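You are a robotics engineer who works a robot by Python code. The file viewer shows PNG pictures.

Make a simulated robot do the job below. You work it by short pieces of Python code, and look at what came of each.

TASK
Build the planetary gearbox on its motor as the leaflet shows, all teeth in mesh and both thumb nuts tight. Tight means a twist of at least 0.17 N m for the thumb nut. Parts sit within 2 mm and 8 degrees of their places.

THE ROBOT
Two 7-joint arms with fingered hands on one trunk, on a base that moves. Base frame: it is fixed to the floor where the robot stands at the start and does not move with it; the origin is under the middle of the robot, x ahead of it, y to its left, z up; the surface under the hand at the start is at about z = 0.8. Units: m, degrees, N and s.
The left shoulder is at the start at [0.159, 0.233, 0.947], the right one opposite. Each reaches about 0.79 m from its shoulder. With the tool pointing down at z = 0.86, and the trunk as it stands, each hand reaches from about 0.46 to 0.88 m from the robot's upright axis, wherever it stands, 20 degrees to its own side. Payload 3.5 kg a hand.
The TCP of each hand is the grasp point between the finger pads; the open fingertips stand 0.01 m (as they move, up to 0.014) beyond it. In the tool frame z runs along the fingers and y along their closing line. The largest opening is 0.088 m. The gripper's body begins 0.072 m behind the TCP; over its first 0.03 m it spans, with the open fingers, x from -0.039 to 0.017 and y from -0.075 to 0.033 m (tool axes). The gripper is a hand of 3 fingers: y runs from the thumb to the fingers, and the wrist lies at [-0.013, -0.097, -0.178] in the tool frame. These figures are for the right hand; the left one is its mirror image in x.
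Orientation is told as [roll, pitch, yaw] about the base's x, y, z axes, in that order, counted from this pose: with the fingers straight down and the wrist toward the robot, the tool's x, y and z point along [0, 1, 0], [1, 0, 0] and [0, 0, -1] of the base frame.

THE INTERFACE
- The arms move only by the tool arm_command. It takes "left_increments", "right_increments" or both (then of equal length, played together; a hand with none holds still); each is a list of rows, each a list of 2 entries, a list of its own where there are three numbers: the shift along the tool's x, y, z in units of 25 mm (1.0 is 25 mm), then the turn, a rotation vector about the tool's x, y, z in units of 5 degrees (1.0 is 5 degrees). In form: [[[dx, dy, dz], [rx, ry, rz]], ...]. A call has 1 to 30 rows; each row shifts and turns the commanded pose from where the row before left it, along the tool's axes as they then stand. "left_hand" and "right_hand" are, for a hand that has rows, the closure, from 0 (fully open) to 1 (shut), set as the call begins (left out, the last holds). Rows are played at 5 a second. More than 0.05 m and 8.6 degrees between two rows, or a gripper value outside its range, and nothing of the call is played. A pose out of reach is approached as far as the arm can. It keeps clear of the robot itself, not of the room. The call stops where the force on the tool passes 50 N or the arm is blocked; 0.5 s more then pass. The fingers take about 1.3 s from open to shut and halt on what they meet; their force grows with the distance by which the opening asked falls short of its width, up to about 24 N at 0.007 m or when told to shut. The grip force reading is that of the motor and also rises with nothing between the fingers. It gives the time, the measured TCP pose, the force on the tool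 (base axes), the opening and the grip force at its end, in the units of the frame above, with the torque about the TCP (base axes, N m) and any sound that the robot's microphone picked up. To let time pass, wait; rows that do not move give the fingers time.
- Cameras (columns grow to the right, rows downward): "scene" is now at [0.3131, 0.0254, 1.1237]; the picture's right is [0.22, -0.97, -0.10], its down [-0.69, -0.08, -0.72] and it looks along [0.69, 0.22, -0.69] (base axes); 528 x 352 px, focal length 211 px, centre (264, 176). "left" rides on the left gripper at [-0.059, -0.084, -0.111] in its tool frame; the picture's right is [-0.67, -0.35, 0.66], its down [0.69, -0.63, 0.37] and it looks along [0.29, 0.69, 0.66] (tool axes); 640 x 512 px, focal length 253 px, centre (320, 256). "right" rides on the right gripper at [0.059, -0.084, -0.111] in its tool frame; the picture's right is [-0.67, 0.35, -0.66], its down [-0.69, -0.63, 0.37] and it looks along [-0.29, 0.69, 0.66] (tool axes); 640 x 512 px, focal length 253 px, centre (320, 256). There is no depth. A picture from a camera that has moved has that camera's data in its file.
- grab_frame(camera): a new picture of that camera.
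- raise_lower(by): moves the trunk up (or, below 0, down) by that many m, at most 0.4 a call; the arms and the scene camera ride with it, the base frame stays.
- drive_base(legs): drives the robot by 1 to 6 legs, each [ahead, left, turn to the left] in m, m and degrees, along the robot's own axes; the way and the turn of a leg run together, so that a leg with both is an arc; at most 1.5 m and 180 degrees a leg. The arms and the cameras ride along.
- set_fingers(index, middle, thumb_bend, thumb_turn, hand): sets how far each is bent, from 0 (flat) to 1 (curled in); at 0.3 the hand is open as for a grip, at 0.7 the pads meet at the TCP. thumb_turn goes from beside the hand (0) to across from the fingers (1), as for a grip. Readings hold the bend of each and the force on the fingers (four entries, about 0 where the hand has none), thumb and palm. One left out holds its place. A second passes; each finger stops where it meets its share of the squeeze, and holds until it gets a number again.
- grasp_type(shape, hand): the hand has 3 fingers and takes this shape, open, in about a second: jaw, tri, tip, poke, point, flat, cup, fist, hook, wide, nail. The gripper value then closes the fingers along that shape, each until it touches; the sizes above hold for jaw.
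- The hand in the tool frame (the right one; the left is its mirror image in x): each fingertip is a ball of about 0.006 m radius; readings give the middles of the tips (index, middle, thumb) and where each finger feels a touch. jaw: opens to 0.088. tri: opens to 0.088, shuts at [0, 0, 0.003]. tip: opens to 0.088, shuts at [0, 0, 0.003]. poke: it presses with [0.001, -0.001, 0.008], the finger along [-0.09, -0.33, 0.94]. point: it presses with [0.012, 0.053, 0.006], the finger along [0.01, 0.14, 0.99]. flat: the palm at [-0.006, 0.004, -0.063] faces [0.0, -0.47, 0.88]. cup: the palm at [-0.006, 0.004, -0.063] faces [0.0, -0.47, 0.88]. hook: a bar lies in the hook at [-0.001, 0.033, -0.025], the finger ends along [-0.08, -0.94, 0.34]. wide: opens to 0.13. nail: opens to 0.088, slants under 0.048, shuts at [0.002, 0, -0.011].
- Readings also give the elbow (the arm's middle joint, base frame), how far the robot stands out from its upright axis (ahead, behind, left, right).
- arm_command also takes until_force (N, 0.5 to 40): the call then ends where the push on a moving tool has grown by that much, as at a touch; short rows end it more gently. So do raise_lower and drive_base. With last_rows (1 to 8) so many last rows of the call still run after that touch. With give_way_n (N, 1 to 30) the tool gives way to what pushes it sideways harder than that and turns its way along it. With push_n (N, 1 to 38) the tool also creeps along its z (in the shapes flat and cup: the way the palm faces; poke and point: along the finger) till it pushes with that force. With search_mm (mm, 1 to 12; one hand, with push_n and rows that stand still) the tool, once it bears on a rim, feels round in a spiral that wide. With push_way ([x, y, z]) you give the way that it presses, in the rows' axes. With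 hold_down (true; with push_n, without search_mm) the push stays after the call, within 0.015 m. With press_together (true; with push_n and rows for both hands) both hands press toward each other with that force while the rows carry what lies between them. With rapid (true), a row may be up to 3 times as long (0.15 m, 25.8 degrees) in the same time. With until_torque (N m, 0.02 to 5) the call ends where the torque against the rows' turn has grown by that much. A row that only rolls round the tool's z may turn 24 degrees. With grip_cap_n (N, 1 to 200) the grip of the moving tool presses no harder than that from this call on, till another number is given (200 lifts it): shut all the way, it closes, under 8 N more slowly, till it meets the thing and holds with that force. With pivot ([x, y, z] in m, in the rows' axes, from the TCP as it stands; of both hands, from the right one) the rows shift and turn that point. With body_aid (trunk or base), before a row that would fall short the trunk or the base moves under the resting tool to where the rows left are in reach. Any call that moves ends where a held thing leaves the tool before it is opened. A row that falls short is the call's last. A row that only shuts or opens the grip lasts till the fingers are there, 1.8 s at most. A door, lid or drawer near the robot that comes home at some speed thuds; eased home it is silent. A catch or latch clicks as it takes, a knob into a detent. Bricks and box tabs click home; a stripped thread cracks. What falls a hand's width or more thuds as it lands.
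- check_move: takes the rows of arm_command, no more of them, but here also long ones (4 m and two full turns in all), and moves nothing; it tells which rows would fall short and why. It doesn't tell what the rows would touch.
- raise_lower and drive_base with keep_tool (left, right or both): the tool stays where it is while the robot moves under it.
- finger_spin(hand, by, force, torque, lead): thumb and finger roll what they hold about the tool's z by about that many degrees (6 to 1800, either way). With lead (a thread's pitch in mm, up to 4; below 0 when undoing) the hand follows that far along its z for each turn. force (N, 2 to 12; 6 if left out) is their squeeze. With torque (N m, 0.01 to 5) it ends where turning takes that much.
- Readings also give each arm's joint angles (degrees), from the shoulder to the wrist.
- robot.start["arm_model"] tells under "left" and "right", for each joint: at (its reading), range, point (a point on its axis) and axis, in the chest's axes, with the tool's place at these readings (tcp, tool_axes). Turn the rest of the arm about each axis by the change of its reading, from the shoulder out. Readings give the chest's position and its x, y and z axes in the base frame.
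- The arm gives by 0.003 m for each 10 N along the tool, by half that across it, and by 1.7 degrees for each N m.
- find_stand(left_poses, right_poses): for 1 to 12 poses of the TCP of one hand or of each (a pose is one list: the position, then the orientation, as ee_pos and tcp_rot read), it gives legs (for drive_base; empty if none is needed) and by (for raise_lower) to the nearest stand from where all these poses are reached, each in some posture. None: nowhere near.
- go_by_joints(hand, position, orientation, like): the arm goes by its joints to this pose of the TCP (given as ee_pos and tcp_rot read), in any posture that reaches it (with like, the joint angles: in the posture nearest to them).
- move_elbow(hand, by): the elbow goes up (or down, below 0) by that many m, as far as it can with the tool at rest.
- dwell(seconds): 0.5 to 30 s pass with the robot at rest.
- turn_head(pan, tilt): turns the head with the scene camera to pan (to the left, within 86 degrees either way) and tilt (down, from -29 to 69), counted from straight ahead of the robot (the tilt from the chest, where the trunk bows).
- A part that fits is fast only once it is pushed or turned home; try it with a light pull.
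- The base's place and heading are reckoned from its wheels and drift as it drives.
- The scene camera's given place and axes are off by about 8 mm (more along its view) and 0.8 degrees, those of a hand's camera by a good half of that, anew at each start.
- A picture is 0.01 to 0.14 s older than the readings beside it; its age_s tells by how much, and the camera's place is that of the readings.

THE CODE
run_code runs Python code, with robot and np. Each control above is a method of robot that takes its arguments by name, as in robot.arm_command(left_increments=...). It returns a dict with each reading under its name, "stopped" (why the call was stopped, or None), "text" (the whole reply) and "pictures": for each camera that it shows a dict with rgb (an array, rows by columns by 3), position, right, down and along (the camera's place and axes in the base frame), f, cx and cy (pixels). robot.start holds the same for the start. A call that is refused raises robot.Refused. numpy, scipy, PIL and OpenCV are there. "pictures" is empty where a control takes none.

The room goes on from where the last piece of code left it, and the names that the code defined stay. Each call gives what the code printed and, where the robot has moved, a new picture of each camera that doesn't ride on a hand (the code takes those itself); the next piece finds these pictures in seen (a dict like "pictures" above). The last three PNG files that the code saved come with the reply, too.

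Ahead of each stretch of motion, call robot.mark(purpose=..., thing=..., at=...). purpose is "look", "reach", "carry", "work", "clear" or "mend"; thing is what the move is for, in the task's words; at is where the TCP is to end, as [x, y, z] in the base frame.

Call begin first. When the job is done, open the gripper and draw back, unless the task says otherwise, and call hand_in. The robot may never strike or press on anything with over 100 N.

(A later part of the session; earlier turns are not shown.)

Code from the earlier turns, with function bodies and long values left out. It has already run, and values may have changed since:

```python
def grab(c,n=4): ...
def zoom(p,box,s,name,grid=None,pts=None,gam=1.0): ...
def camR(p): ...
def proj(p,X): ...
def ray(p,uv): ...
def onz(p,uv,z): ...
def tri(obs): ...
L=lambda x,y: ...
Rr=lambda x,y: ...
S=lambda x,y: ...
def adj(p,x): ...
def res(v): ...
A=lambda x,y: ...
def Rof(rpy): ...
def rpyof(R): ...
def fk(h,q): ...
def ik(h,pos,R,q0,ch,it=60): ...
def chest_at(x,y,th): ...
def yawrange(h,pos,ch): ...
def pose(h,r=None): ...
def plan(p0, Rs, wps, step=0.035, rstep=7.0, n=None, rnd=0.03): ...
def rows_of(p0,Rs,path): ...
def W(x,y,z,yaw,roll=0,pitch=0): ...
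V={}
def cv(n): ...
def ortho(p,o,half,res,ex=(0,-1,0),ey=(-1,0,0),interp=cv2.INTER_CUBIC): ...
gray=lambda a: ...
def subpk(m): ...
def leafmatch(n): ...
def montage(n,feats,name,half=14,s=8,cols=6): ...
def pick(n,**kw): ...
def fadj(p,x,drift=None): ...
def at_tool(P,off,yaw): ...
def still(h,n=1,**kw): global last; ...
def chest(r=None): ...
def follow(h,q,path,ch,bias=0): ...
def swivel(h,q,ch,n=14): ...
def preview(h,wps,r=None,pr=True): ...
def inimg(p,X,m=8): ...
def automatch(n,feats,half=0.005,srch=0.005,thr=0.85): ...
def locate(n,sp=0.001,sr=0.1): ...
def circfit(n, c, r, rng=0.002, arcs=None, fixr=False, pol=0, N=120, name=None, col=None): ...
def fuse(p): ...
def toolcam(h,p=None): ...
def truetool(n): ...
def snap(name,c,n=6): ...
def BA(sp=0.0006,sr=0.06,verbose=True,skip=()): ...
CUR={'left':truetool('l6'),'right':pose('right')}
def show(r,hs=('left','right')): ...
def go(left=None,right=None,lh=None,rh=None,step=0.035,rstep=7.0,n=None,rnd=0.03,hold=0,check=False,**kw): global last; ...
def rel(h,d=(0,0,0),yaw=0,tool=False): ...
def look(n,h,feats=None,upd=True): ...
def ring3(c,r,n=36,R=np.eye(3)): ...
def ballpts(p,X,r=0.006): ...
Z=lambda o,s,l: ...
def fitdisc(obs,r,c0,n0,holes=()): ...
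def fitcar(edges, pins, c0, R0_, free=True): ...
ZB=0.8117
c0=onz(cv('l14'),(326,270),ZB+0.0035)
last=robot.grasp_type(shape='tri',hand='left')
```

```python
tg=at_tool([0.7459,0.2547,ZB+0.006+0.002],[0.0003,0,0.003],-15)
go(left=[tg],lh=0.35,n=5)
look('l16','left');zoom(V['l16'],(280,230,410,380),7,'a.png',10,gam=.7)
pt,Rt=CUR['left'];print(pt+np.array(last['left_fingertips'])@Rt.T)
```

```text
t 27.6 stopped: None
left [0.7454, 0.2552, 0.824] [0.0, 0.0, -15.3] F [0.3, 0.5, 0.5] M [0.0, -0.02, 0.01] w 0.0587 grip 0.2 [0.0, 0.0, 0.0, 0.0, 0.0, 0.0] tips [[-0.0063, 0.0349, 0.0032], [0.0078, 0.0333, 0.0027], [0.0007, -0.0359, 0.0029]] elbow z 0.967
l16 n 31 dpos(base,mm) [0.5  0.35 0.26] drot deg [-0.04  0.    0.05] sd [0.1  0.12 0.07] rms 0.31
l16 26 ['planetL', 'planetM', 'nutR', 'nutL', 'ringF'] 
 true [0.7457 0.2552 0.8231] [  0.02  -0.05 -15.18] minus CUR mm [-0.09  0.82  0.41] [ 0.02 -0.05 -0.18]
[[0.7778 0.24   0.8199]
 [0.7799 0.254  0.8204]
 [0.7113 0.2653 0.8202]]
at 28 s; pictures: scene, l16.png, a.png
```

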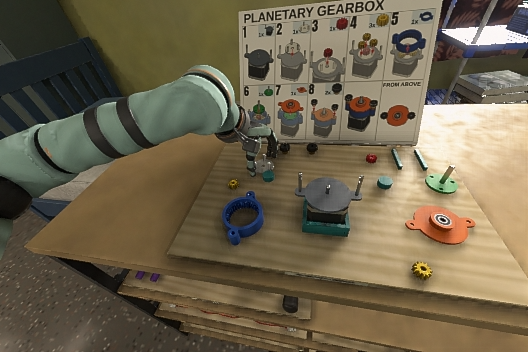

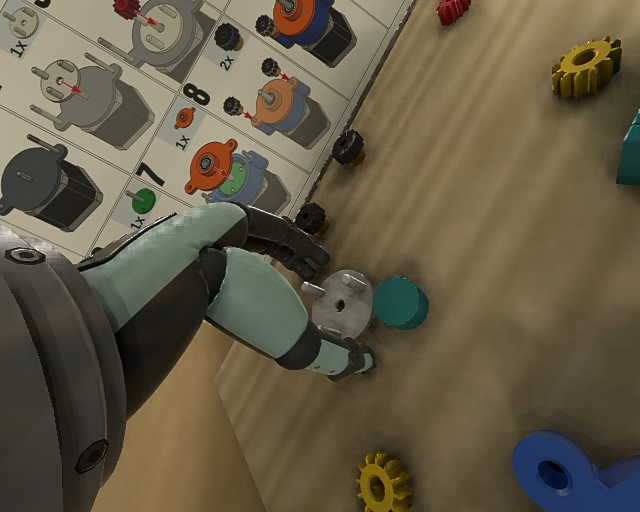

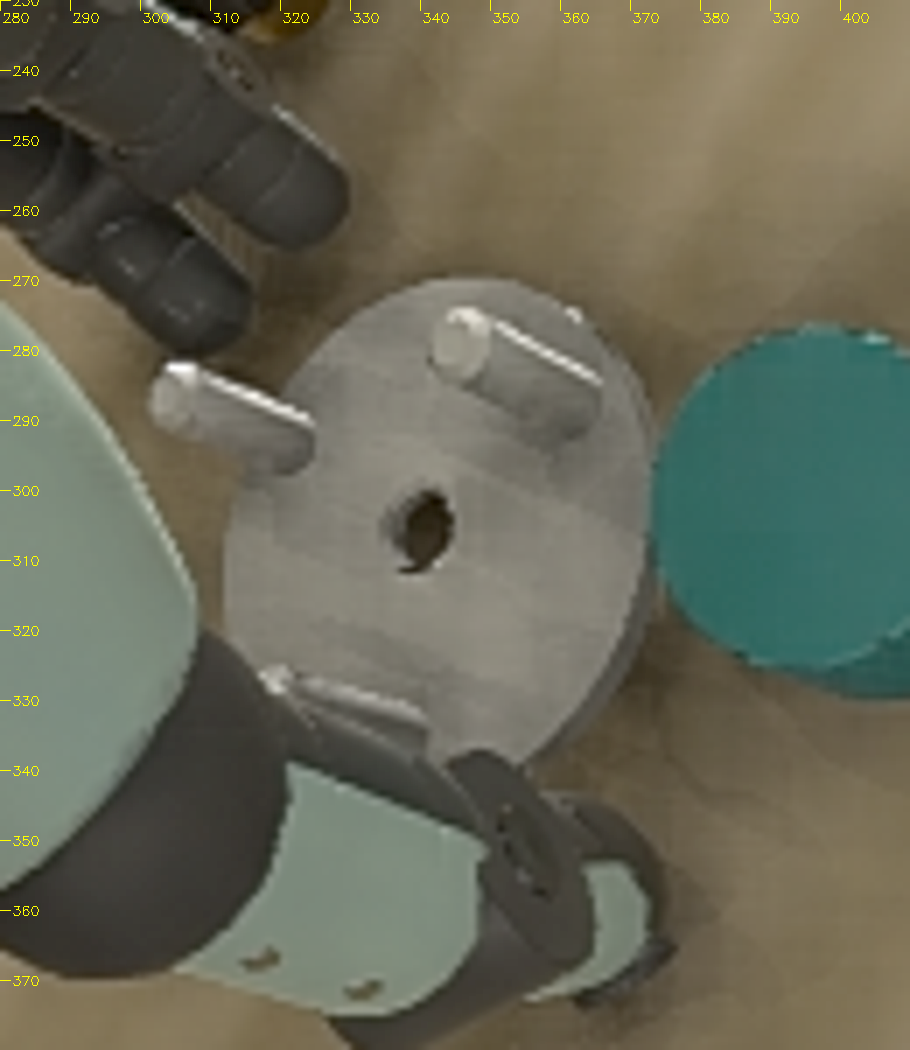

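```python
go(left=[rel('left',(0.0005,-0.0005,-0.004))],n=4,until_force=2.0)
print(last.get('left_touch'))
look('l17','left')
pt,Rt=CUR['left'];print(pt+np.array(last['left_fingertips'])@Rt.T)
```

```text
t 28.9 stopped: stopped in row 4 (left hand): the force on the tool changed by as much as was asked; the commanded pose now lies on the row's line, as far along as the tool got
left [0.7458, 0.2535, 0.8228] [0.0, 0.0, -15.3] F [0.0, -0.9, 0.6] M [0.0, 0.01, 0.01] w 0.0585 grip 0.0 [0.0, 0.1, 0.0, 0.0, 0.1, 0.0] tips [[-0.0063, 0.0349, 0.0032], [0.0077, 0.0352, 0.0033], [0.0005, -0.0344, 0.0023]] elbow z 0.9665
   stopped in row 4 (left hand) : the force on the tool changed by as much as was asked; the commanded pose now lies on the row's line, as far along as the tool got
 CUR from reading left
None
l17 n 30 dpos(base,mm) [ 0.5   0.53 -0.02] drot deg [0.01 0.05 0.05] sd [0.12 0.13 0.07] rms 0.57
l17 25 ['planetL', 'planetM', 'nutR', 'nutL', 'ringF'] 
 true [0.7463 0.2545 0.8218] [  0.03  -0.03 -15.19] minus CUR mm [ 0.5   1.03 -1.  ] [ 0.03 -0.03  0.11]
[[0.7783 0.2393 0.8186]
 [0.7823 0.2527 0.8185]
 [0.7132 0.264  0.8195]]
at 29 s; pictures: scene, l17.png
```

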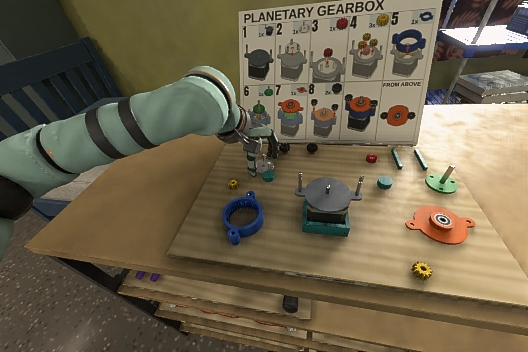

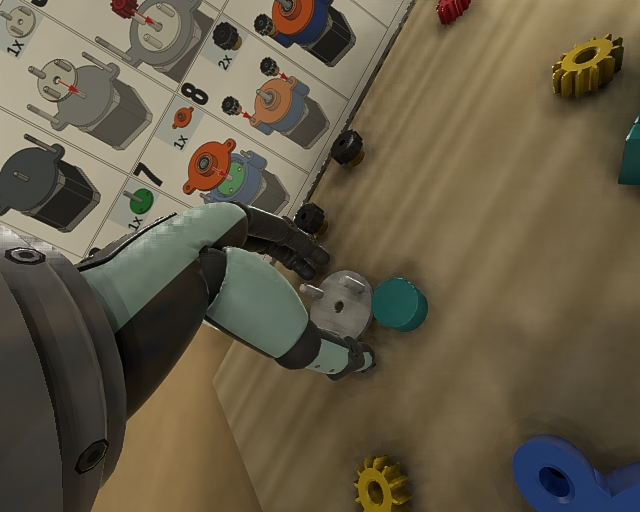

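```python
look('l17b','left')
go(left=[rel('left',(0,0,0.8208-CUR['left'][0][2]))],n=1,hold=4,lh=0.55,grip_cap_n=10)
print(last.get('left_touch'))
look('l18','left');zoom(V['l18'],(280,230,410,380),7,'a.png',10,gam=.7)
```

```text
l17b n 30 dpos(base,mm) [ 0.49  0.55 -0.01] drot deg [0.01 0.05 0.05] sd [0.12 0.13 0.07] rms 0.59
l17b 25 ['planetL', 'planetM', 'nutR', 'nutL', 'ringF'] 
 true [0.7463 0.2545 0.8218] [  0.03  -0.03 -15.19] minus CUR mm [-0.01  0.01  0.01] [-0.  0. -0.]
t 30.3 stopped: None
left [0.7452, 0.2537, 0.823] [0.0, -0.1, -15.2] F [0.1, 0.4, 4.5] M [-0.01, -0.01, 0.0] w 0.0348 grip 4.6 [2.9, 1.8, 0.0, 0.1, 3.3, 0.1] tips [[-0.0076, 0.021, 0.0026], [0.008, 0.0242, 0.0033], [0.0004, -0.0225, 0.0025]] elbow z 0.9665
   left_mean force : [0.65, -0.07, 1.86]
   left_touch : [[-0.0068, 0.0207, 0.0076], [0.0077, 0.0196, 0.005], [0.0008, -0.0218, 0.0081]]
   right_mean force : [-0.04, 0.09, -0.03]
[[-0.0068, 0.0207, 0.0076], [0.0077, 0.0196, 0.005], [0.0008, -0.0218, 0.0081]]
l18 n 31 dpos(base,mm) [ 0.41  0.49 -0.07] drot deg [0.   0.   0.02] sd [0.11 0.12 0.07] rms 0.48
l18 26 ['planetL', 'planetM', 'nutR', 'nutL', 'ringF'] 
 true [0.7457 0.2542 0.8225] [  0.04  -0.12 -15.17] minus CUR mm [-0.59 -0.31  1.66] [ 0.01 -0.09  0.02]
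at 30 s; pictures: scene, l17b.png, l18.png, a.png
```

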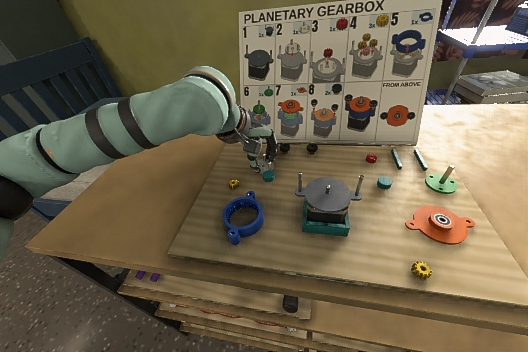

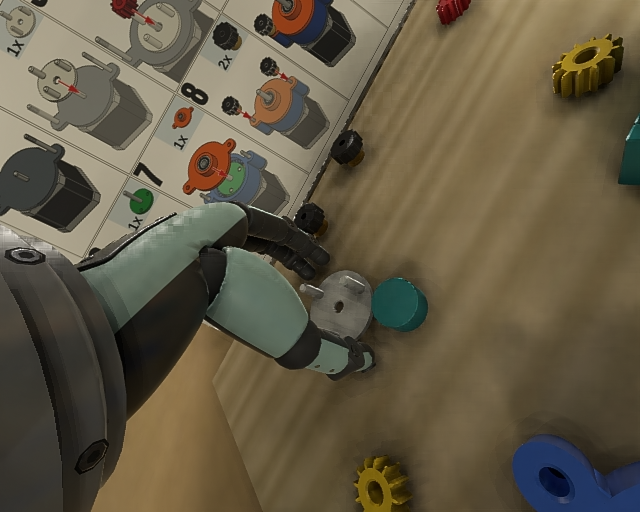

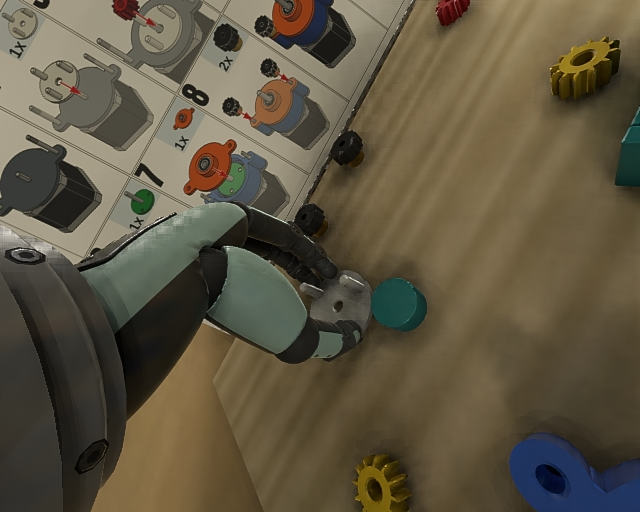

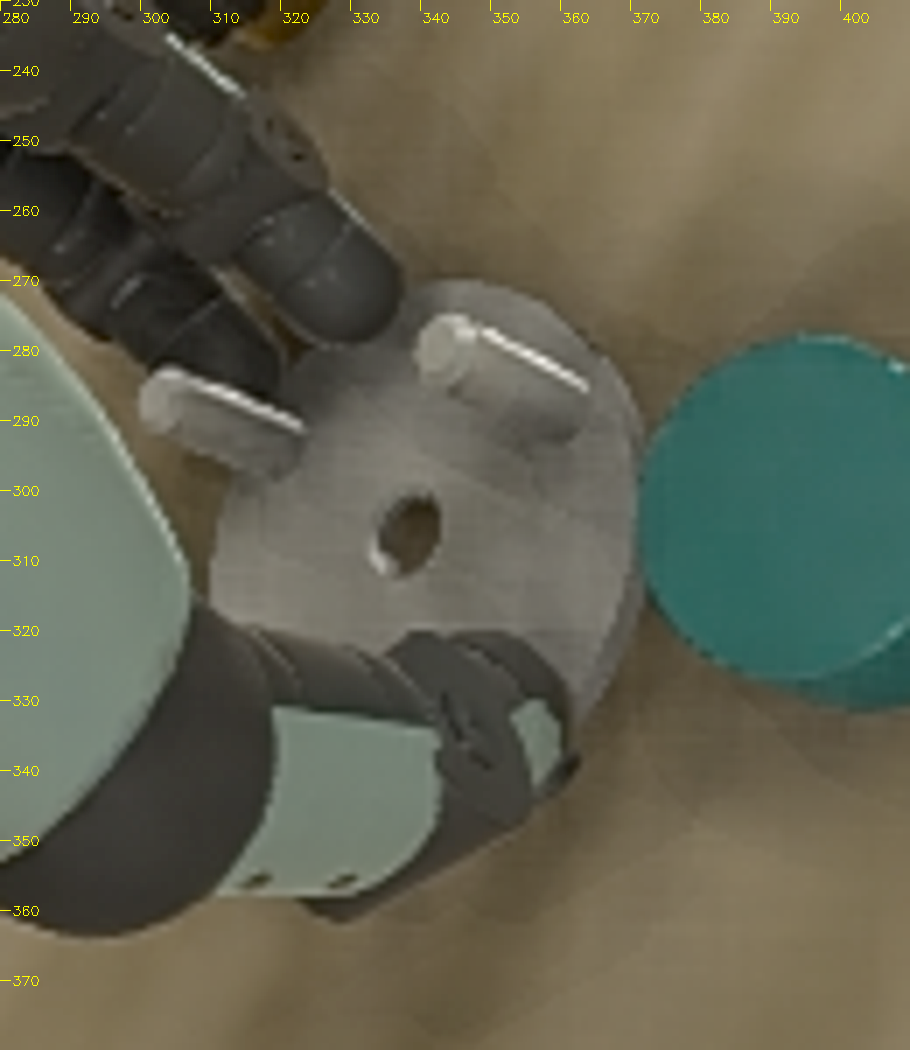

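```python
ZC=ZB+0.003
def pins_from(n,uvs,z,c=None):
    Q=np.array([onz(cv(n),uv,z) for uv in uvs]);return Q
cC=circfit('l18',[0.746,0.2547,ZC],0.0229,arcs=[(-75,-55),(40,110)],fixr=True)[0];print(cC,onz(cv('l18'),(338,306.5),ZC))
Q=pins_from('l18',Z((280,230),7,[(163,402),(443,352)]),ZC+0.016);print(Q,[np.degrees(np.arctan2(*(q-cC)[1::-1])) for q in Q],np.linalg.norm((Q-cC)[:,:2],axis=1))
robot.mark(purpose='mend',thing='planet carrier, grip across two pins',at=[0.749,0.263,0.827])
go(left=[rel('left',(0,0,0.02)),W(0.749,0.263,0.850,-20)],lh=0.4,step=0.02,rnd=0.005)
last=robot.grasp_type(shape='tip',hand='left');show(last,('left',))
look('l19','left');zoom(V['l19'],(300,240,430,390),7,'a.png',10,gam=.7)
```

```text
[0.7439 0.254  0.8147] [0.7459 0.255  0.8147]
[[0.7636 0.2578 0.8307]
 [0.7401 0.2383 0.8307]] [np.float64(10.987151035211282), np.float64(-103.72236393828007)] [0.02   0.0162]
t 31.6 stopped: None
left [0.748, 0.262, 0.8484] [-0.2, 0.0, -19.8] F [-0.1, -0.2, 0.4] M [0.03, 0.01, -0.01] w 0.0509 grip 0.0 [0.0, 0.1, 0.0, 0.0, 0.1, 0.0] tips [[-0.0073, 0.0326, 0.0037], [0.007, 0.0318, 0.0025], [0.0001, -0.0327, 0.0018]] elbow z 0.9764
t 32.5 stopped: None
left [0.7483, 0.2623, 0.8485] [-0.1, 0.0, -19.8] F [-1.2, -0.2, -0.8] M [0.03, 0.02, 0.04] w 0.0881 grip 0.0 [0.0, 0.0, 0.0, 0.0, 0.0, 0.0] tips [[0.0, 0.0489, 0.0023], [0.0083, -0.0033, -0.038], [0.0002, -0.0494, 0.0011]] elbow z 0.9764
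l19 n 38 dpos(base,mm) [ 0.46  1.27 -0.26] drot deg [0.05 0.03 0.1 ] sd [0.14 0.13 0.08] rms 0.35
l19 32 ['planetL', 'planetM', 'sun', 'nutR', 'nutL', 'ringF'] 
 true [0.7488 0.264  0.8483] [ -0.02   0.04 -19.77] minus CUR mm [-0.2   1.03 -1.75] [-0.02  0.04  0.23]
at 32 s; pictures: scene, l19.png, a.png
```

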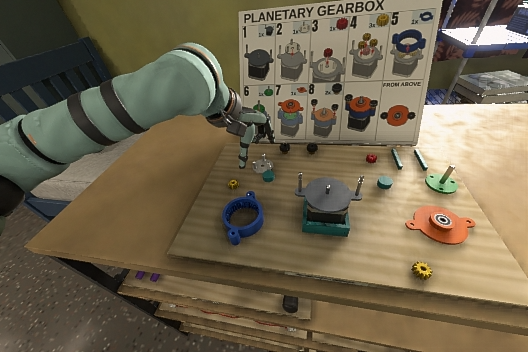

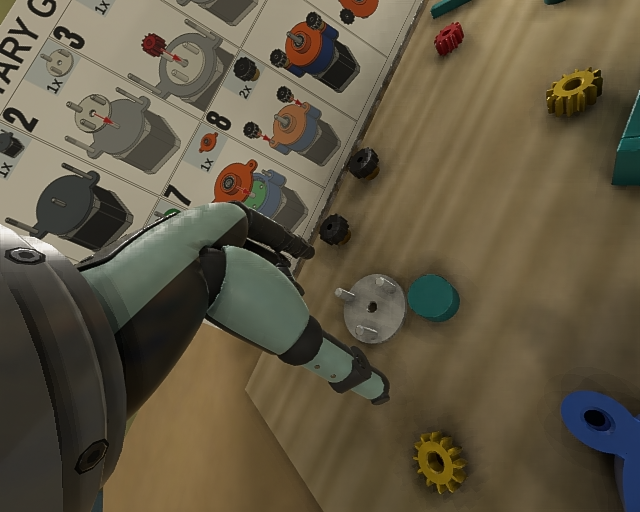

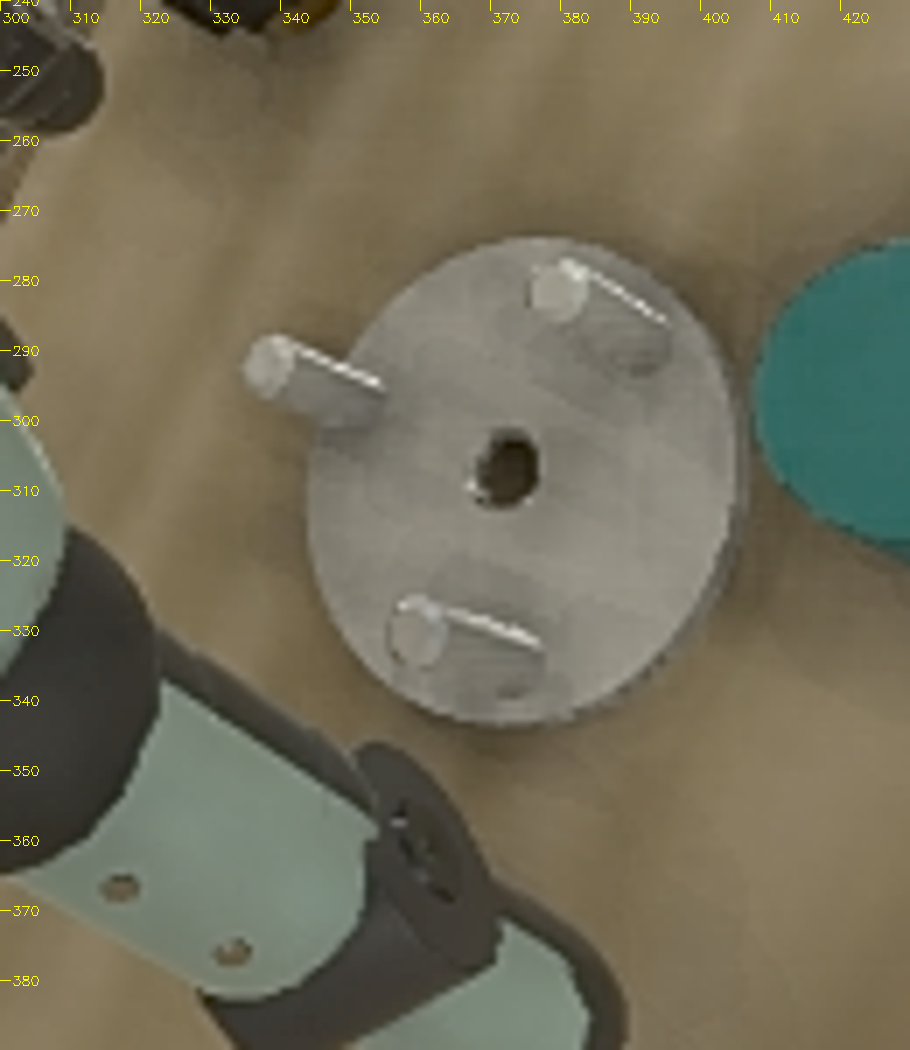

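```python
Q=pins_from('l19',Z((300,240),7,[(268,367),(555,293),(417,634)]),ZC+0.016);cC=circfit('l19',[0.746,0.255,ZC],0.0229,arcs=[(-100,120)])
print(Q,Q.mean(0),cC,np.linalg.norm(Q[0]-Q[2]))
mid=(Q[0]+Q[2])/2;yaw=np.degrees(np.arctan2(*(Q[0]-Q[2])[1::-1]));print(mid,yaw)
tg=at_tool([mid[0],mid[1],ZC+0.009],[0,-0.0003,0.003],yaw)
go(left=[(tg[0]+[0,0,0.015],tg[1]),tg],lh=0.42,step=0.015,rnd=0.004)
look('l20','left');zoom(V['l20'],(280,230,410,380),7,'a.png',10,gam=.7)
pt,Rt=CUR['left'];print((Q-pt)@Rt)
```

```text
[[0.7632 0.2594 0.8307]
 [0.7399 0.2393 0.8307]
 [0.734  0.2696 0.8307]] [0.7457 0.2561 0.8307] (array([0.7458, 0.256 , 0.8147]), np.float64(0.022825536137165755), np.float64(0.08670799922632852)) 0.03088483781633302
[0.7486 0.2645 0.8307] -19.23060082393993
t 33.6 stopped: None
left [0.7501, 0.2624, 0.8268] [-0.2, 0.0, -19.8] F [1.0, 0.2, -0.4] M [0.0, 0.02, -0.01] w 0.0525 grip 5.3 [0.0, 0.0, 0.0, 0.0, 0.0, 0.0] tips [[0.0001, 0.0284, 0.0034], [0.0079, -0.0028, -0.0404], [-0.0004, -0.0341, 0.002]] elbow z 0.9678
l20 n 33 dpos(base,mm) [-0.05  0.1   0.51] drot deg [0.07 0.01 0.07] sd [0.13 0.15 0.1 ] rms 0.48
l20 28 ['planetL', 'planetM', 'nutR', 'nutL', 'ringF'] 
 true [0.7496 0.263  0.8267] [ -0.06   0.06 -19.78] minus CUR mm [ 0.73 -1.42  0.01] [-0.06  0.06 -0.55]
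[[ 0.0012  0.014  -0.004 ]
 [-0.0256 -0.0012 -0.004 ]
 [ 0.0009 -0.0169 -0.004 ]]
at 34 s; pictures: scene, l20.png, a.png
```

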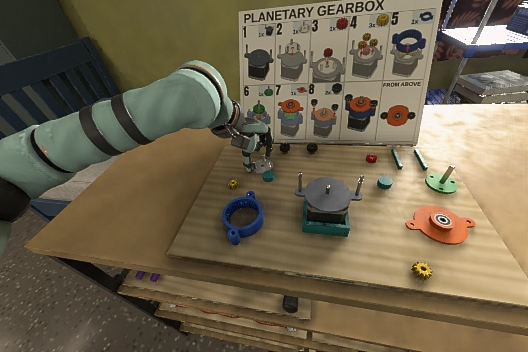

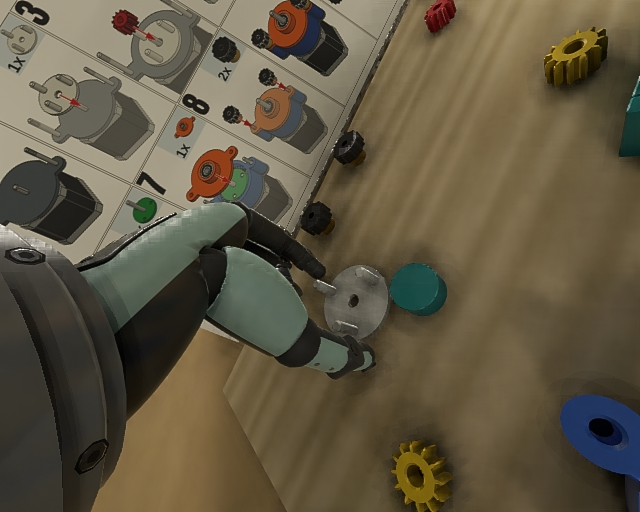

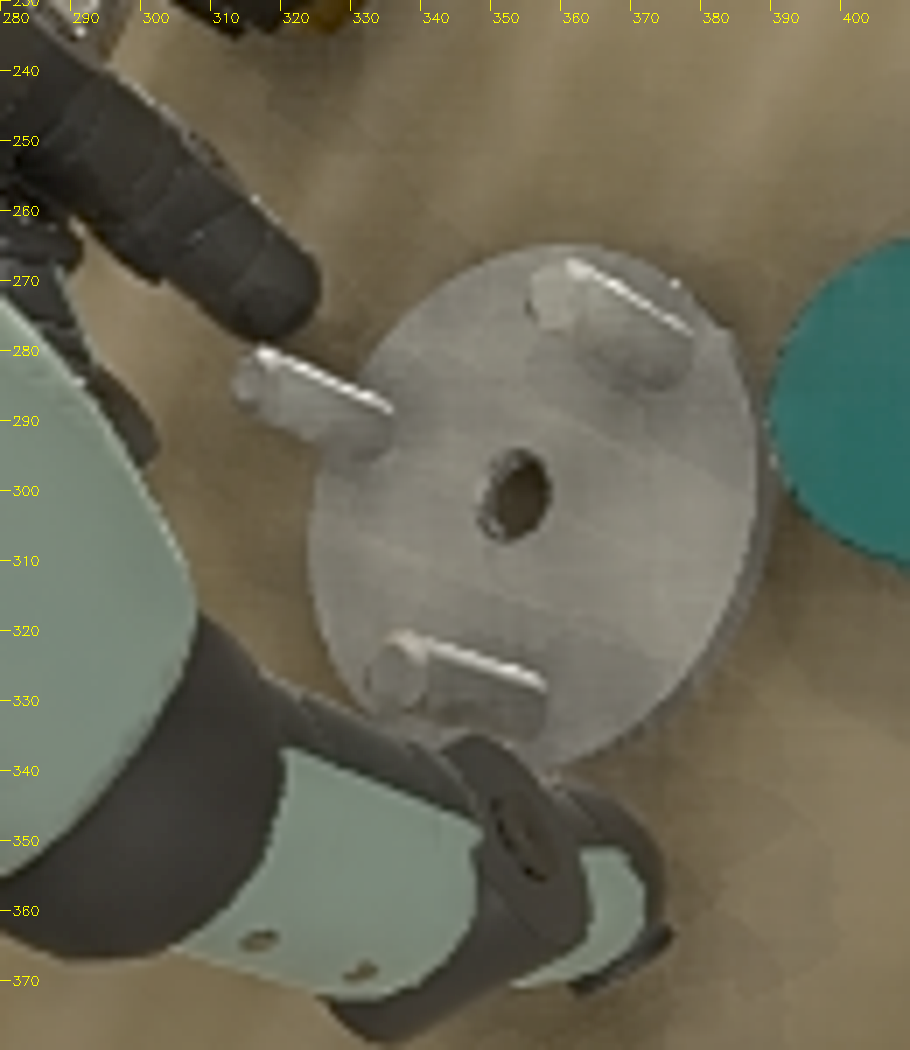

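```python
go(left=[rel('left',(0.0012,-0.0005,0),tool=True,yaw=0.5)],n=1,hold=4,lh=0.63,grip_cap_n=10)
look('l21','left');zoom(V['l21'],(280,230,410,380),7,'a.png',10,gam=.7)
```

```text
t 35.1 stopped: None
left [0.749, 0.2652, 0.8271] [0.0, 0.1, -19.3] F [0.4, -0.6, -0.6] M [-0.03, -0.02, -0.05] w 0.0325 grip 2.2 [3.9, 0.0, 0.0, 0.1, 4.0, 0.0] tips [[0.0002, 0.0205, 0.0034], [0.0085, -0.0027, -0.0445], [0.0002, -0.025, 0.0022]] elbow z 0.9677
   left_mean force : [-0.01, 0.06, -0.09]
   left_touch : [[-0.0005, 0.0165, 0.0034], None, [-0.0006, -0.0198, 0.0017]]
   right_mean force : [0.11, 0.07, 0.06]
l21 n 32 dpos(base,mm) [0.05 0.24 0.71] drot deg [0.01 0.08 0.07] sd [0.13 0.14 0.1 ] rms 0.75
l21 28 ['planetL', 'planetM', 'nutR', 'ringF'] 
 true [0.7489 0.2655 0.8271] [ -0.08   0.09 -19.29] minus CUR mm [-0.64  1.26  0.36] [-0.02  0.03 -0.01]
at 35 s; pictures: scene, l21.png, a.png
```

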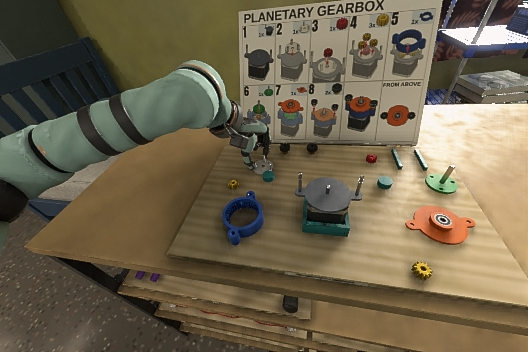

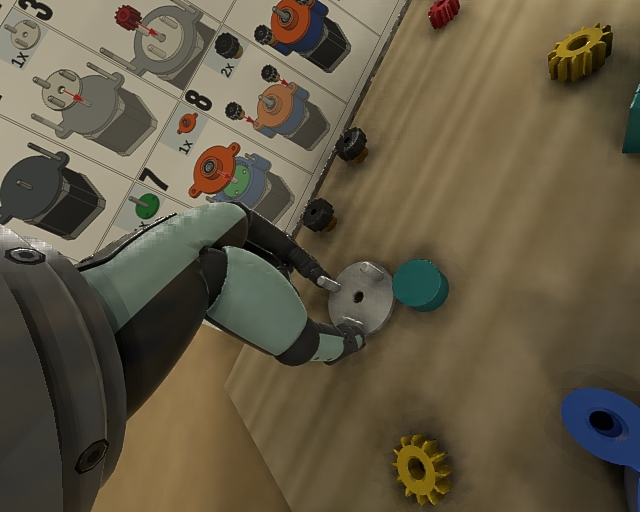

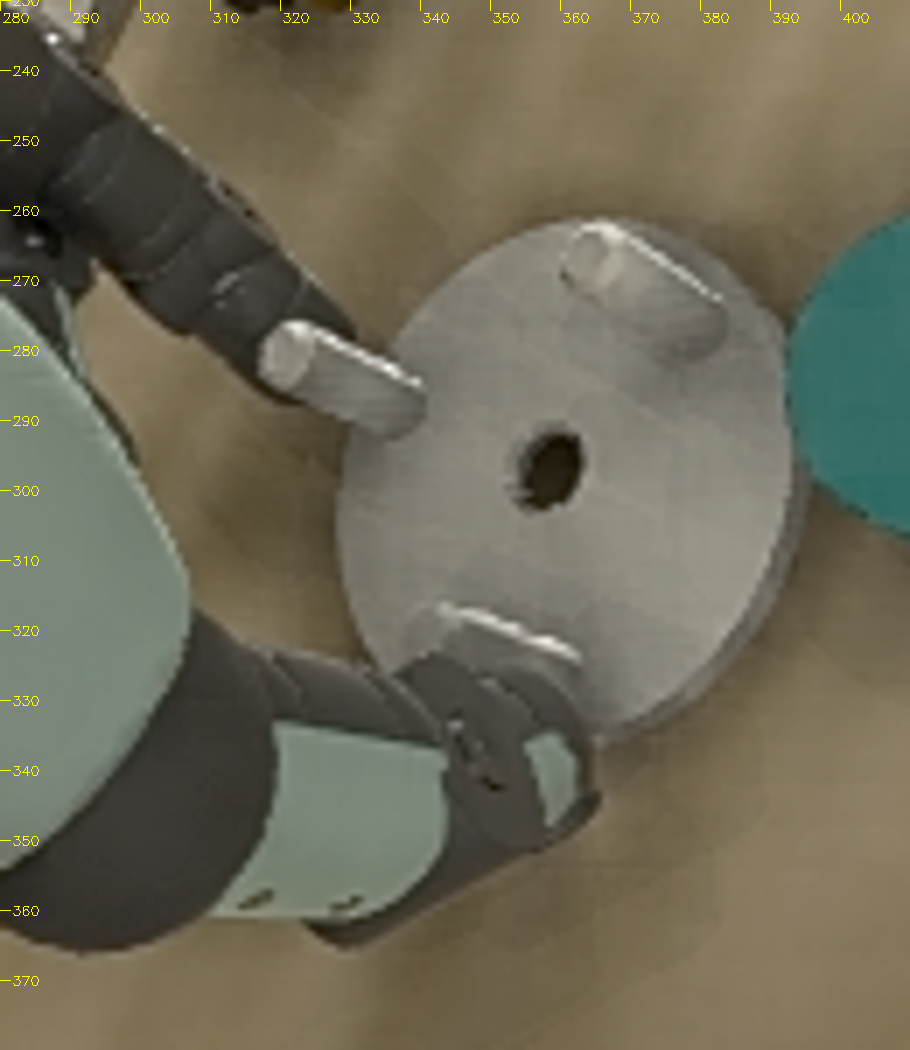

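```python
robot.mark(purpose='carry',thing='planet carrier',at=[0.651,0.119,0.885])
go(left=[rel('left',(0,0,0.02))],n=4,lh=0.67,grip_cap_n=8,hold=1)
look('l22','left');zoom(V['l22'],(280,230,410,380),7,'a.png',10,gam=.7)
```

```text
t 36.2 stopped: stopped in row 4 (left hand): the held thing left the tool; the commanded pose is now the measured one
left [0.7498, 0.2662, 0.8366] [0.0, 0.2, -19.3] F [-0.1, -0.2, 0.7] M [0.01, -0.01, -0.02] w 0.0283 grip 0.1 [0.0, 0.1, 0.0, 0.0, 0.0, 0.0] tips [[0.0002, 0.0205, 0.0034], [0.0066, -0.0036, -0.0397], [-0.0001, -0.0215, 0.0017]] elbow z 0.97
   stopped in row 4 (left hand) : the held thing left the tool; the commanded pose is now the measured one
 CUR from reading left
l22 n 37 dpos(base,mm) [-0.21 -0.29 -0.25] drot deg [0.03 0.06 0.04] sd [0.13 0.15 0.1 ] rms 0.7
l22 31 ['planetL', 'planetM', 'sun', 'nutR', 'nutL', 'ringF'] 
 true [0.75   0.265  0.8362] [ -0.12   0.12 -19.28] minus CUR mm [ 0.2  -1.24 -0.36] [-0.12 -0.08  0.02]
at 36 s; pictures: scene, l22.png, a.png
```

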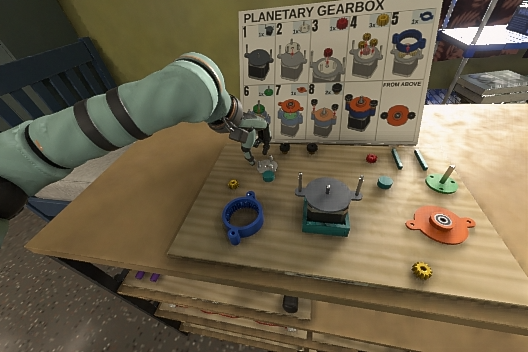

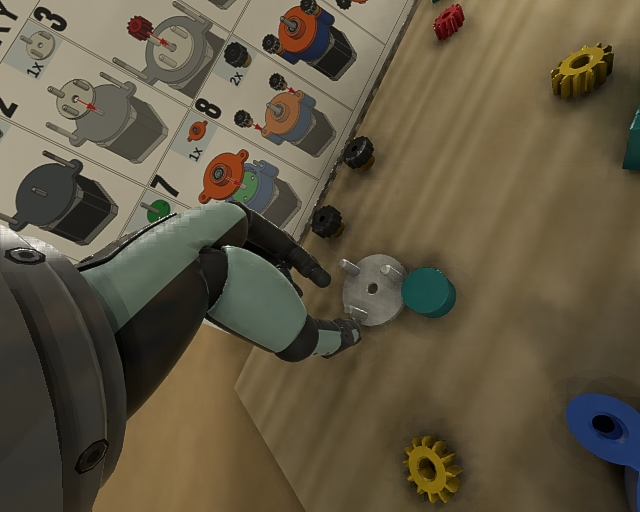

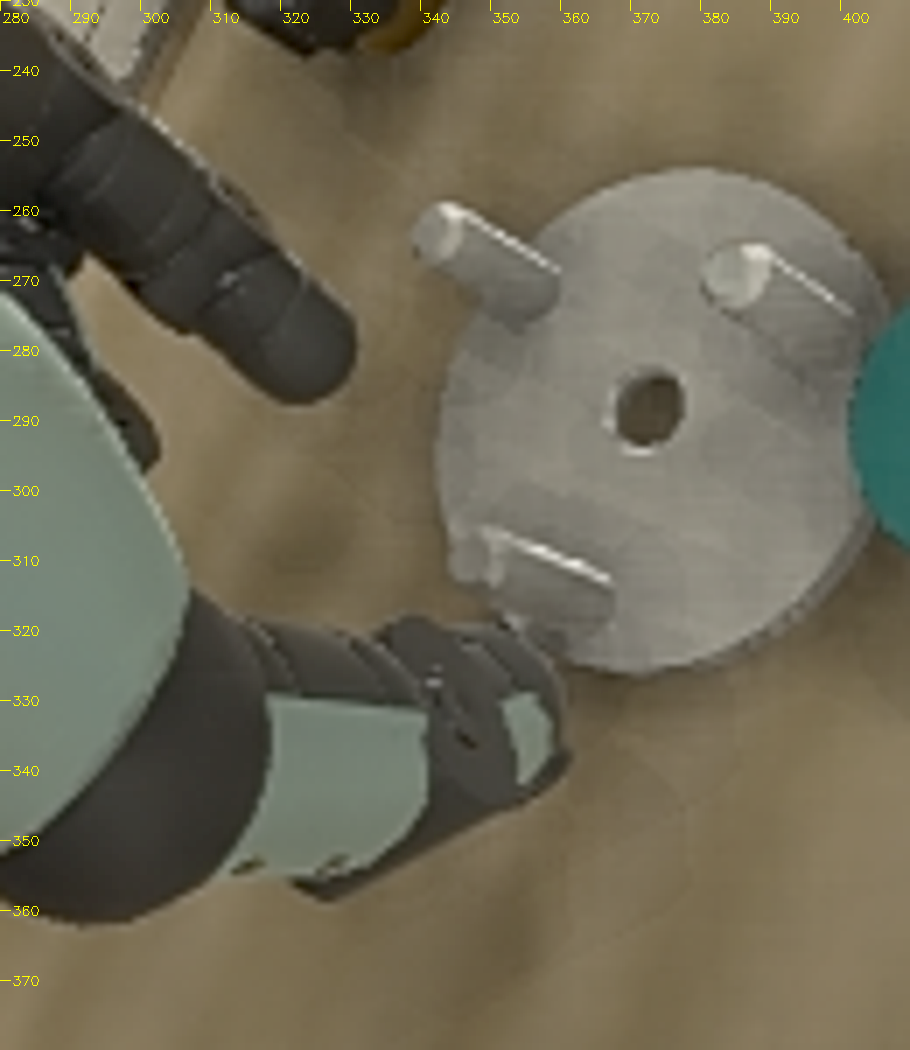

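```python
Q2=pins_from('l22',Z((280,230),7,[(437,235),(735,277),(475,555)]),ZC+0.016);Q1=pins_from('l21',Z((280,230),7,[(285,358),(590,262)]),ZC+0.016)
print(Q2,Q2.mean(0),onz(cv('l22'),Z((280,230),7,[(645,412)])[0],ZC));print(Q1,onz(cv('l21'),Z((280,230),7,[(548,472)])[0],ZC))
pt,Rt=truetool('l21');print('before',(Q1-pt)@Rt,(Q-pt)@Rt,'after',(Q2-pt)@Rt)
print(V['l21']['rd']['text']);print(last['text'])
```

```text
[[0.7635 0.2424 0.8307]
 [0.734  0.2328 0.8307]
 [0.7412 0.2627 0.8307]] [0.7462 0.246  0.8307] [0.7458 0.2462 0.8147]
[[0.7615 0.2588 0.8307]
 [0.7383 0.2383 0.8307]] [0.7434 0.2551 0.8147]
before [[-0.0022  0.0141 -0.0037]
 [-0.0292 -0.001  -0.0036]] [[-0.0011  0.0155 -0.0037]
 [-0.0277  0.0001 -0.0036]
 [-0.0011 -0.0154 -0.0036]] after [[-0.017   0.0214 -0.0036]
 [-0.0358 -0.0033 -0.0036]
 [-0.0052 -0.0064 -0.0036]]
time_s: 35.1
left_ee_pos: [0.749, 0.2652, 0.8271]
left_tcp_rot: [0.0, 0.1, -19.3]
left_ft_force: [0.4, -0.6, -0.6]
left_mean force: [-0.01, 0.06, -0.09]
left_moment: [-0.03, -0.02, -0.05]
left_width: 0.0325
left_finger_force: 2.2
left_shape: tip
left_bend: [0.57, 0.97, 0.54, 1.0]
left_finger forces: [3.9, 0.0, 0.0, 0.1, 4.0, 0.0]
left_fingertips: [[0.0002, 0.0205, 0.0034], [0.0085, -0.0027, -0.0445], [0.0002, -0.025, 0.0022]]
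left_touch: [[-0.0005, 0.0165, 0.0034], -, [-0.0006, -0.0198, 0.0017]]
left_joint angles: [101.3, 66.2, -60.5, 100.1, 96.6, -78.7, 56.5]
left_elbow: [0.4558, 0.5105, 0.9677]
right_ee_pos: [0.6454, -0.0022, 1.1354]
right_tcp_rot: [0.0, 0.1, 6.8]
right_ft_force: [-0.3, 0.2, -0.3]
right_mean force: [0.11, 0.07, 0.06]
right_moment: [-0.03, 0.02, 0.0]
right_width: 0.0876
right_finger_force: 0.1
right_shape: jaw
right_bend: [0.3, 0.3, 0.3, 0.97]
right_finger forces: [0.0, 0.0, 0.1, 0.0, 0.1, 0.0]
right_fingertips: [[0.0046, 0.0489, 0.0025], [-0.0094, 0.0495, 0.0027], [0.0002, -0.0502, 0.0008]]
right_joint angles: [163.5, 64.4, -85.0, 90.4, -117.4, 120.1, -160.3]
right_elbow: [0.4669, -0.2686, 1.184]
left joints allow a turn about the tool's z of: [100.0, -120.0]
trunk travel left (down, up): [-0.051, 0.403]
robot x, y, heading: [0.1104, 0.0456, 6.8]
stands out: [0.699, 0.255, 0.486, 0.42]
chest position: [0.2092, 0.0595, 0.9487]
chest axes: [[0.9027, 0.1073, -0.4168], [-0.1182, 0.993, -0.0003], [0.4138, 0.0495, 0.909]]
head pan, tilt: [13.7, 19.9]
stops so far: 1
time_s: 36.2
left_ee_pos: [0.7498, 0.2662, 0.8366]
left_tcp_rot: [0.0, 0.2, -19.3]
left_ft_force: [-0.1, -0.2, 0.7]
left_moment: [0.01, -0.01, -0.02]
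left_width: 0.0283
left_finger_force: 0.1
left_shape: tip
left_bend: [0.56, 0.93, 0.58, 1.0]
left_finger forces: [0.0, 0.1, 0.0, 0.0, 0.0, 0.0]
left_fingertips: [[0.0002, 0.0205, 0.0034], [0.0066, -0.0036, -0.0397], [-0.0001, -0.0215, 0.0017]]
left_joint angles: [102.4, 66.1, -60.2, 99.5, 98.0, -79.8, 56.4]
left_elbow: [0.4544, 0.5076, 0.97]
right_ee_pos: [0.6458, -0.0021, 1.1352]
right_tcp_rot: [0.0, 0.2, 6.8]
right_ft_force: [1.8, -1.5, 0.8]
right_moment: [-0.01, 0.0, -0.04]
right_width: 0.0876
right_finger_force: 0.0
right_shape: jaw
right_bend: [0.3, 0.3, 0.3, 0.97]
right_finger forces: [0.0, 0.1, 0.0, 0.1, 0.1, 0.0]
right_fingertips: [[0.0046, 0.0489, 0.0025], [-0.0094, 0.0495, 0.0027], [0.0002, -0.0502, 0.0008]]
right_joint angles: [163.5, 64.4, -85.0, 90.4, -117.4, 120.1, -160.3]
right_elbow: [0.4669, -0.2686, 1.184]
left joints allow a turn about the tool's z of: [100.0, -120.0]
trunk travel left (down, up): [-0.051, 0.403]
robot x, y, heading: [0.1104, 0.0456, 6.8]
stands out: [0.701, 0.255, 0.484, 0.42]
chest position: [0.2094, 0.0596, 0.9487]
chest axes: [[0.9025, 0.1072, -0.4171], [-0.1182, 0.993, -0.0004], [0.4141, 0.0496, 0.9089]]
head pan, tilt: [13.7, 19.9]
stops so far: 1
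stopped in row 4 (left hand): the held thing left the tool; the commanded pose is now the measured one
at 36 s; pictures: none, as the robot has not moved
```

```python
print('index px',proj(toolcam('left'),np.array(last['left_fingertips'][0])),'seen',(322.9,279.6))
Q=Q2;mid=(Q[0]+Q[2])/2;yaw=np.degrees(np.arctan2(*(Q[0]-Q[2])[1::-1]));print(mid,yaw)
tg=at_tool([mid[0],mid[1],ZC+0.008],[0.0001,-0.0015,0.003],yaw)
robot.mark(purpose='mend',thing='planet carrier, grip across two pins',at=list(tg[0]))
go(left=[(tg[0]+[0,0,0.015],tg[1]),tg],lh=0.47,step=0.012,rstep=6,rnd=0.003,hold=2)
look('l23','left',feats=['planetL','planetM','nutR','nutL','ringF','sun']);zoom(V['l23'],(280,230,410,380),7,'a.png',10,gam=.7,pts=proj(cv('l23'),Q))
pt,Rt=CUR['left'];print((Q-pt)@Rt)
```

```text
index px [321.9593 279.9912] seen (322.9, 279.6)
[0.7523 0.2526 0.8307] -42.36869000965429
t 38.3 stopped: None
left [0.7542, 0.2521, 0.8272] [0.0, -0.2, -42.4] F [0.2, -0.2, 0.3] M [-0.01, 0.0, 0.02] w 0.0455 grip 0.0 [0.0, 0.0, 0.0, 0.0, 0.0, 0.0] tips [[0.0001, 0.0293, 0.0024], [0.0066, -0.0036, -0.0397], [0.0003, -0.0293, 0.0019]] elbow z 0.9493
   left_mean force : [0.18, 0.49, 0.03]
   right_mean force : [-0.35, -0.21, -0.12]
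l23 n 37 dpos(base,mm) [-0.28  0.43 -0.16] drot deg [-0.04 -0.03  0.05] sd [0.15 0.14 0.12] rms 0.56
l23 33 ['planetL', 'planetM', 'nutR', 'sun'] 
 true [0.7537 0.2522 0.827 ] [ -0.01  -0.25 -42.39] minus CUR mm [0.35 0.77 1.35] [-0.01 -0.25 -0.02]
[[-0.0007  0.0139 -0.0036]
 [-0.0277 -0.0015 -0.0037]
 [-0.0007 -0.0163 -0.0037]]
at 38 s; pictures: scene, l23.png, a.png
```

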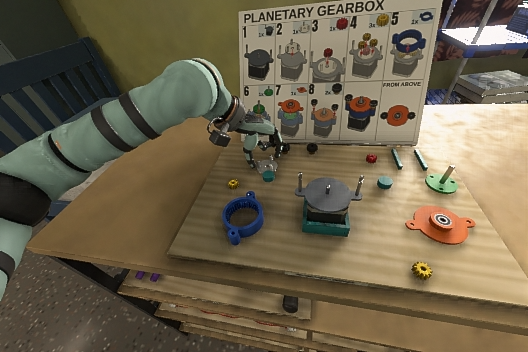

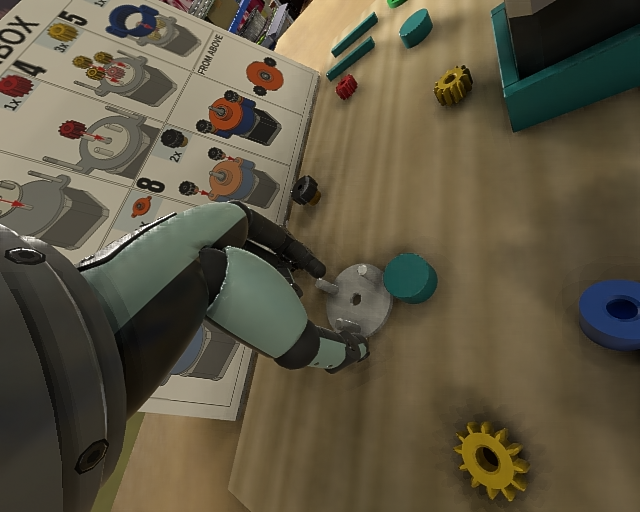

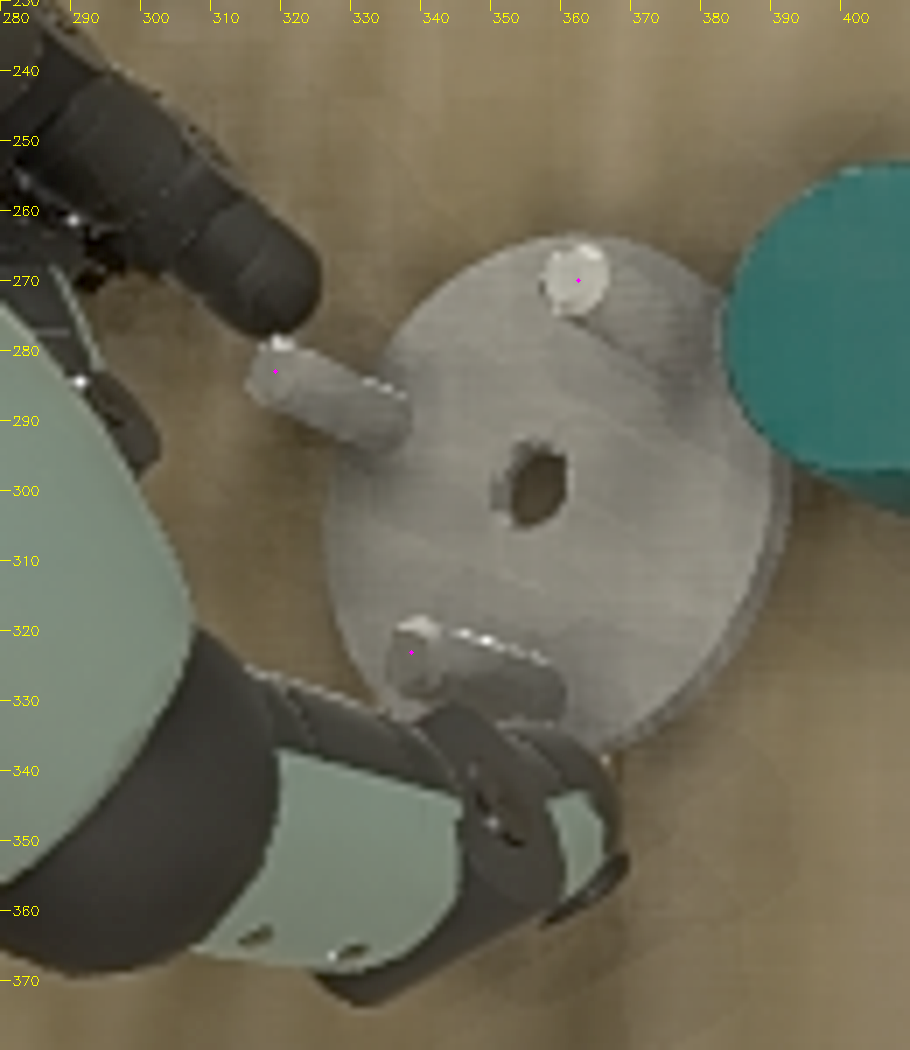

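```python
go(left=[rel('left',(-0.0008,-0.0003,0.0008),tool=True)],n=1,hold=4,lh=0.63,grip_cap_n=6)
look('l24','left',feats=['planetL','planetM','nutR','sun']);zoom(V['l24'],(280,230,410,380),7,'a.png',10,gam=.7,pts=proj(cv('l24'),Q))
pt,Rt=CUR['left'];print((Q-pt)@Rt)
```

```text
t 39.8 stopped: None
left [0.7529, 0.2508, 0.827] [0.0, -0.2, -42.4] F [0.2, 0.6, -0.6] M [0.01, 0.0, 0.02] w 0.033 grip 3.7 [4.2, 0.0, 0.0, 0.0, 4.3, 0.0] tips [[-0.0001, 0.0212, 0.0024], [0.0075, -0.003, -0.0472], [0.0003, -0.0227, 0.0017]] elbow z 0.9456
   left_mean force : [0.08, 0.12, -0.15]
   left_touch : [[-0.0012, 0.0182, 0.0038], None, [0.0011, -0.019, 0.0015]]
   right_mean force : [-0.1, 0.1, 0.34]
l24 n 37 dpos(base,mm) [-0.14  1.23 -0.13] drot deg [-0.05 -0.03  0.07] sd [0.15 0.14 0.12] rms 0.56
l24 33 ['planetL', 'planetM', 'nutR', 'sun'] 
 true [0.753  0.252  0.8263] [ -0.01  -0.23 -42.37] minus CUR mm [0.03 0.14 0.06] [-0.    0.02  0.02]
[[-0.      0.0142 -0.0043]
 [-0.027  -0.0011 -0.0044]
 [-0.     -0.016  -0.0045]]
at 40 s; pictures: scene, l24.png, a.png
```

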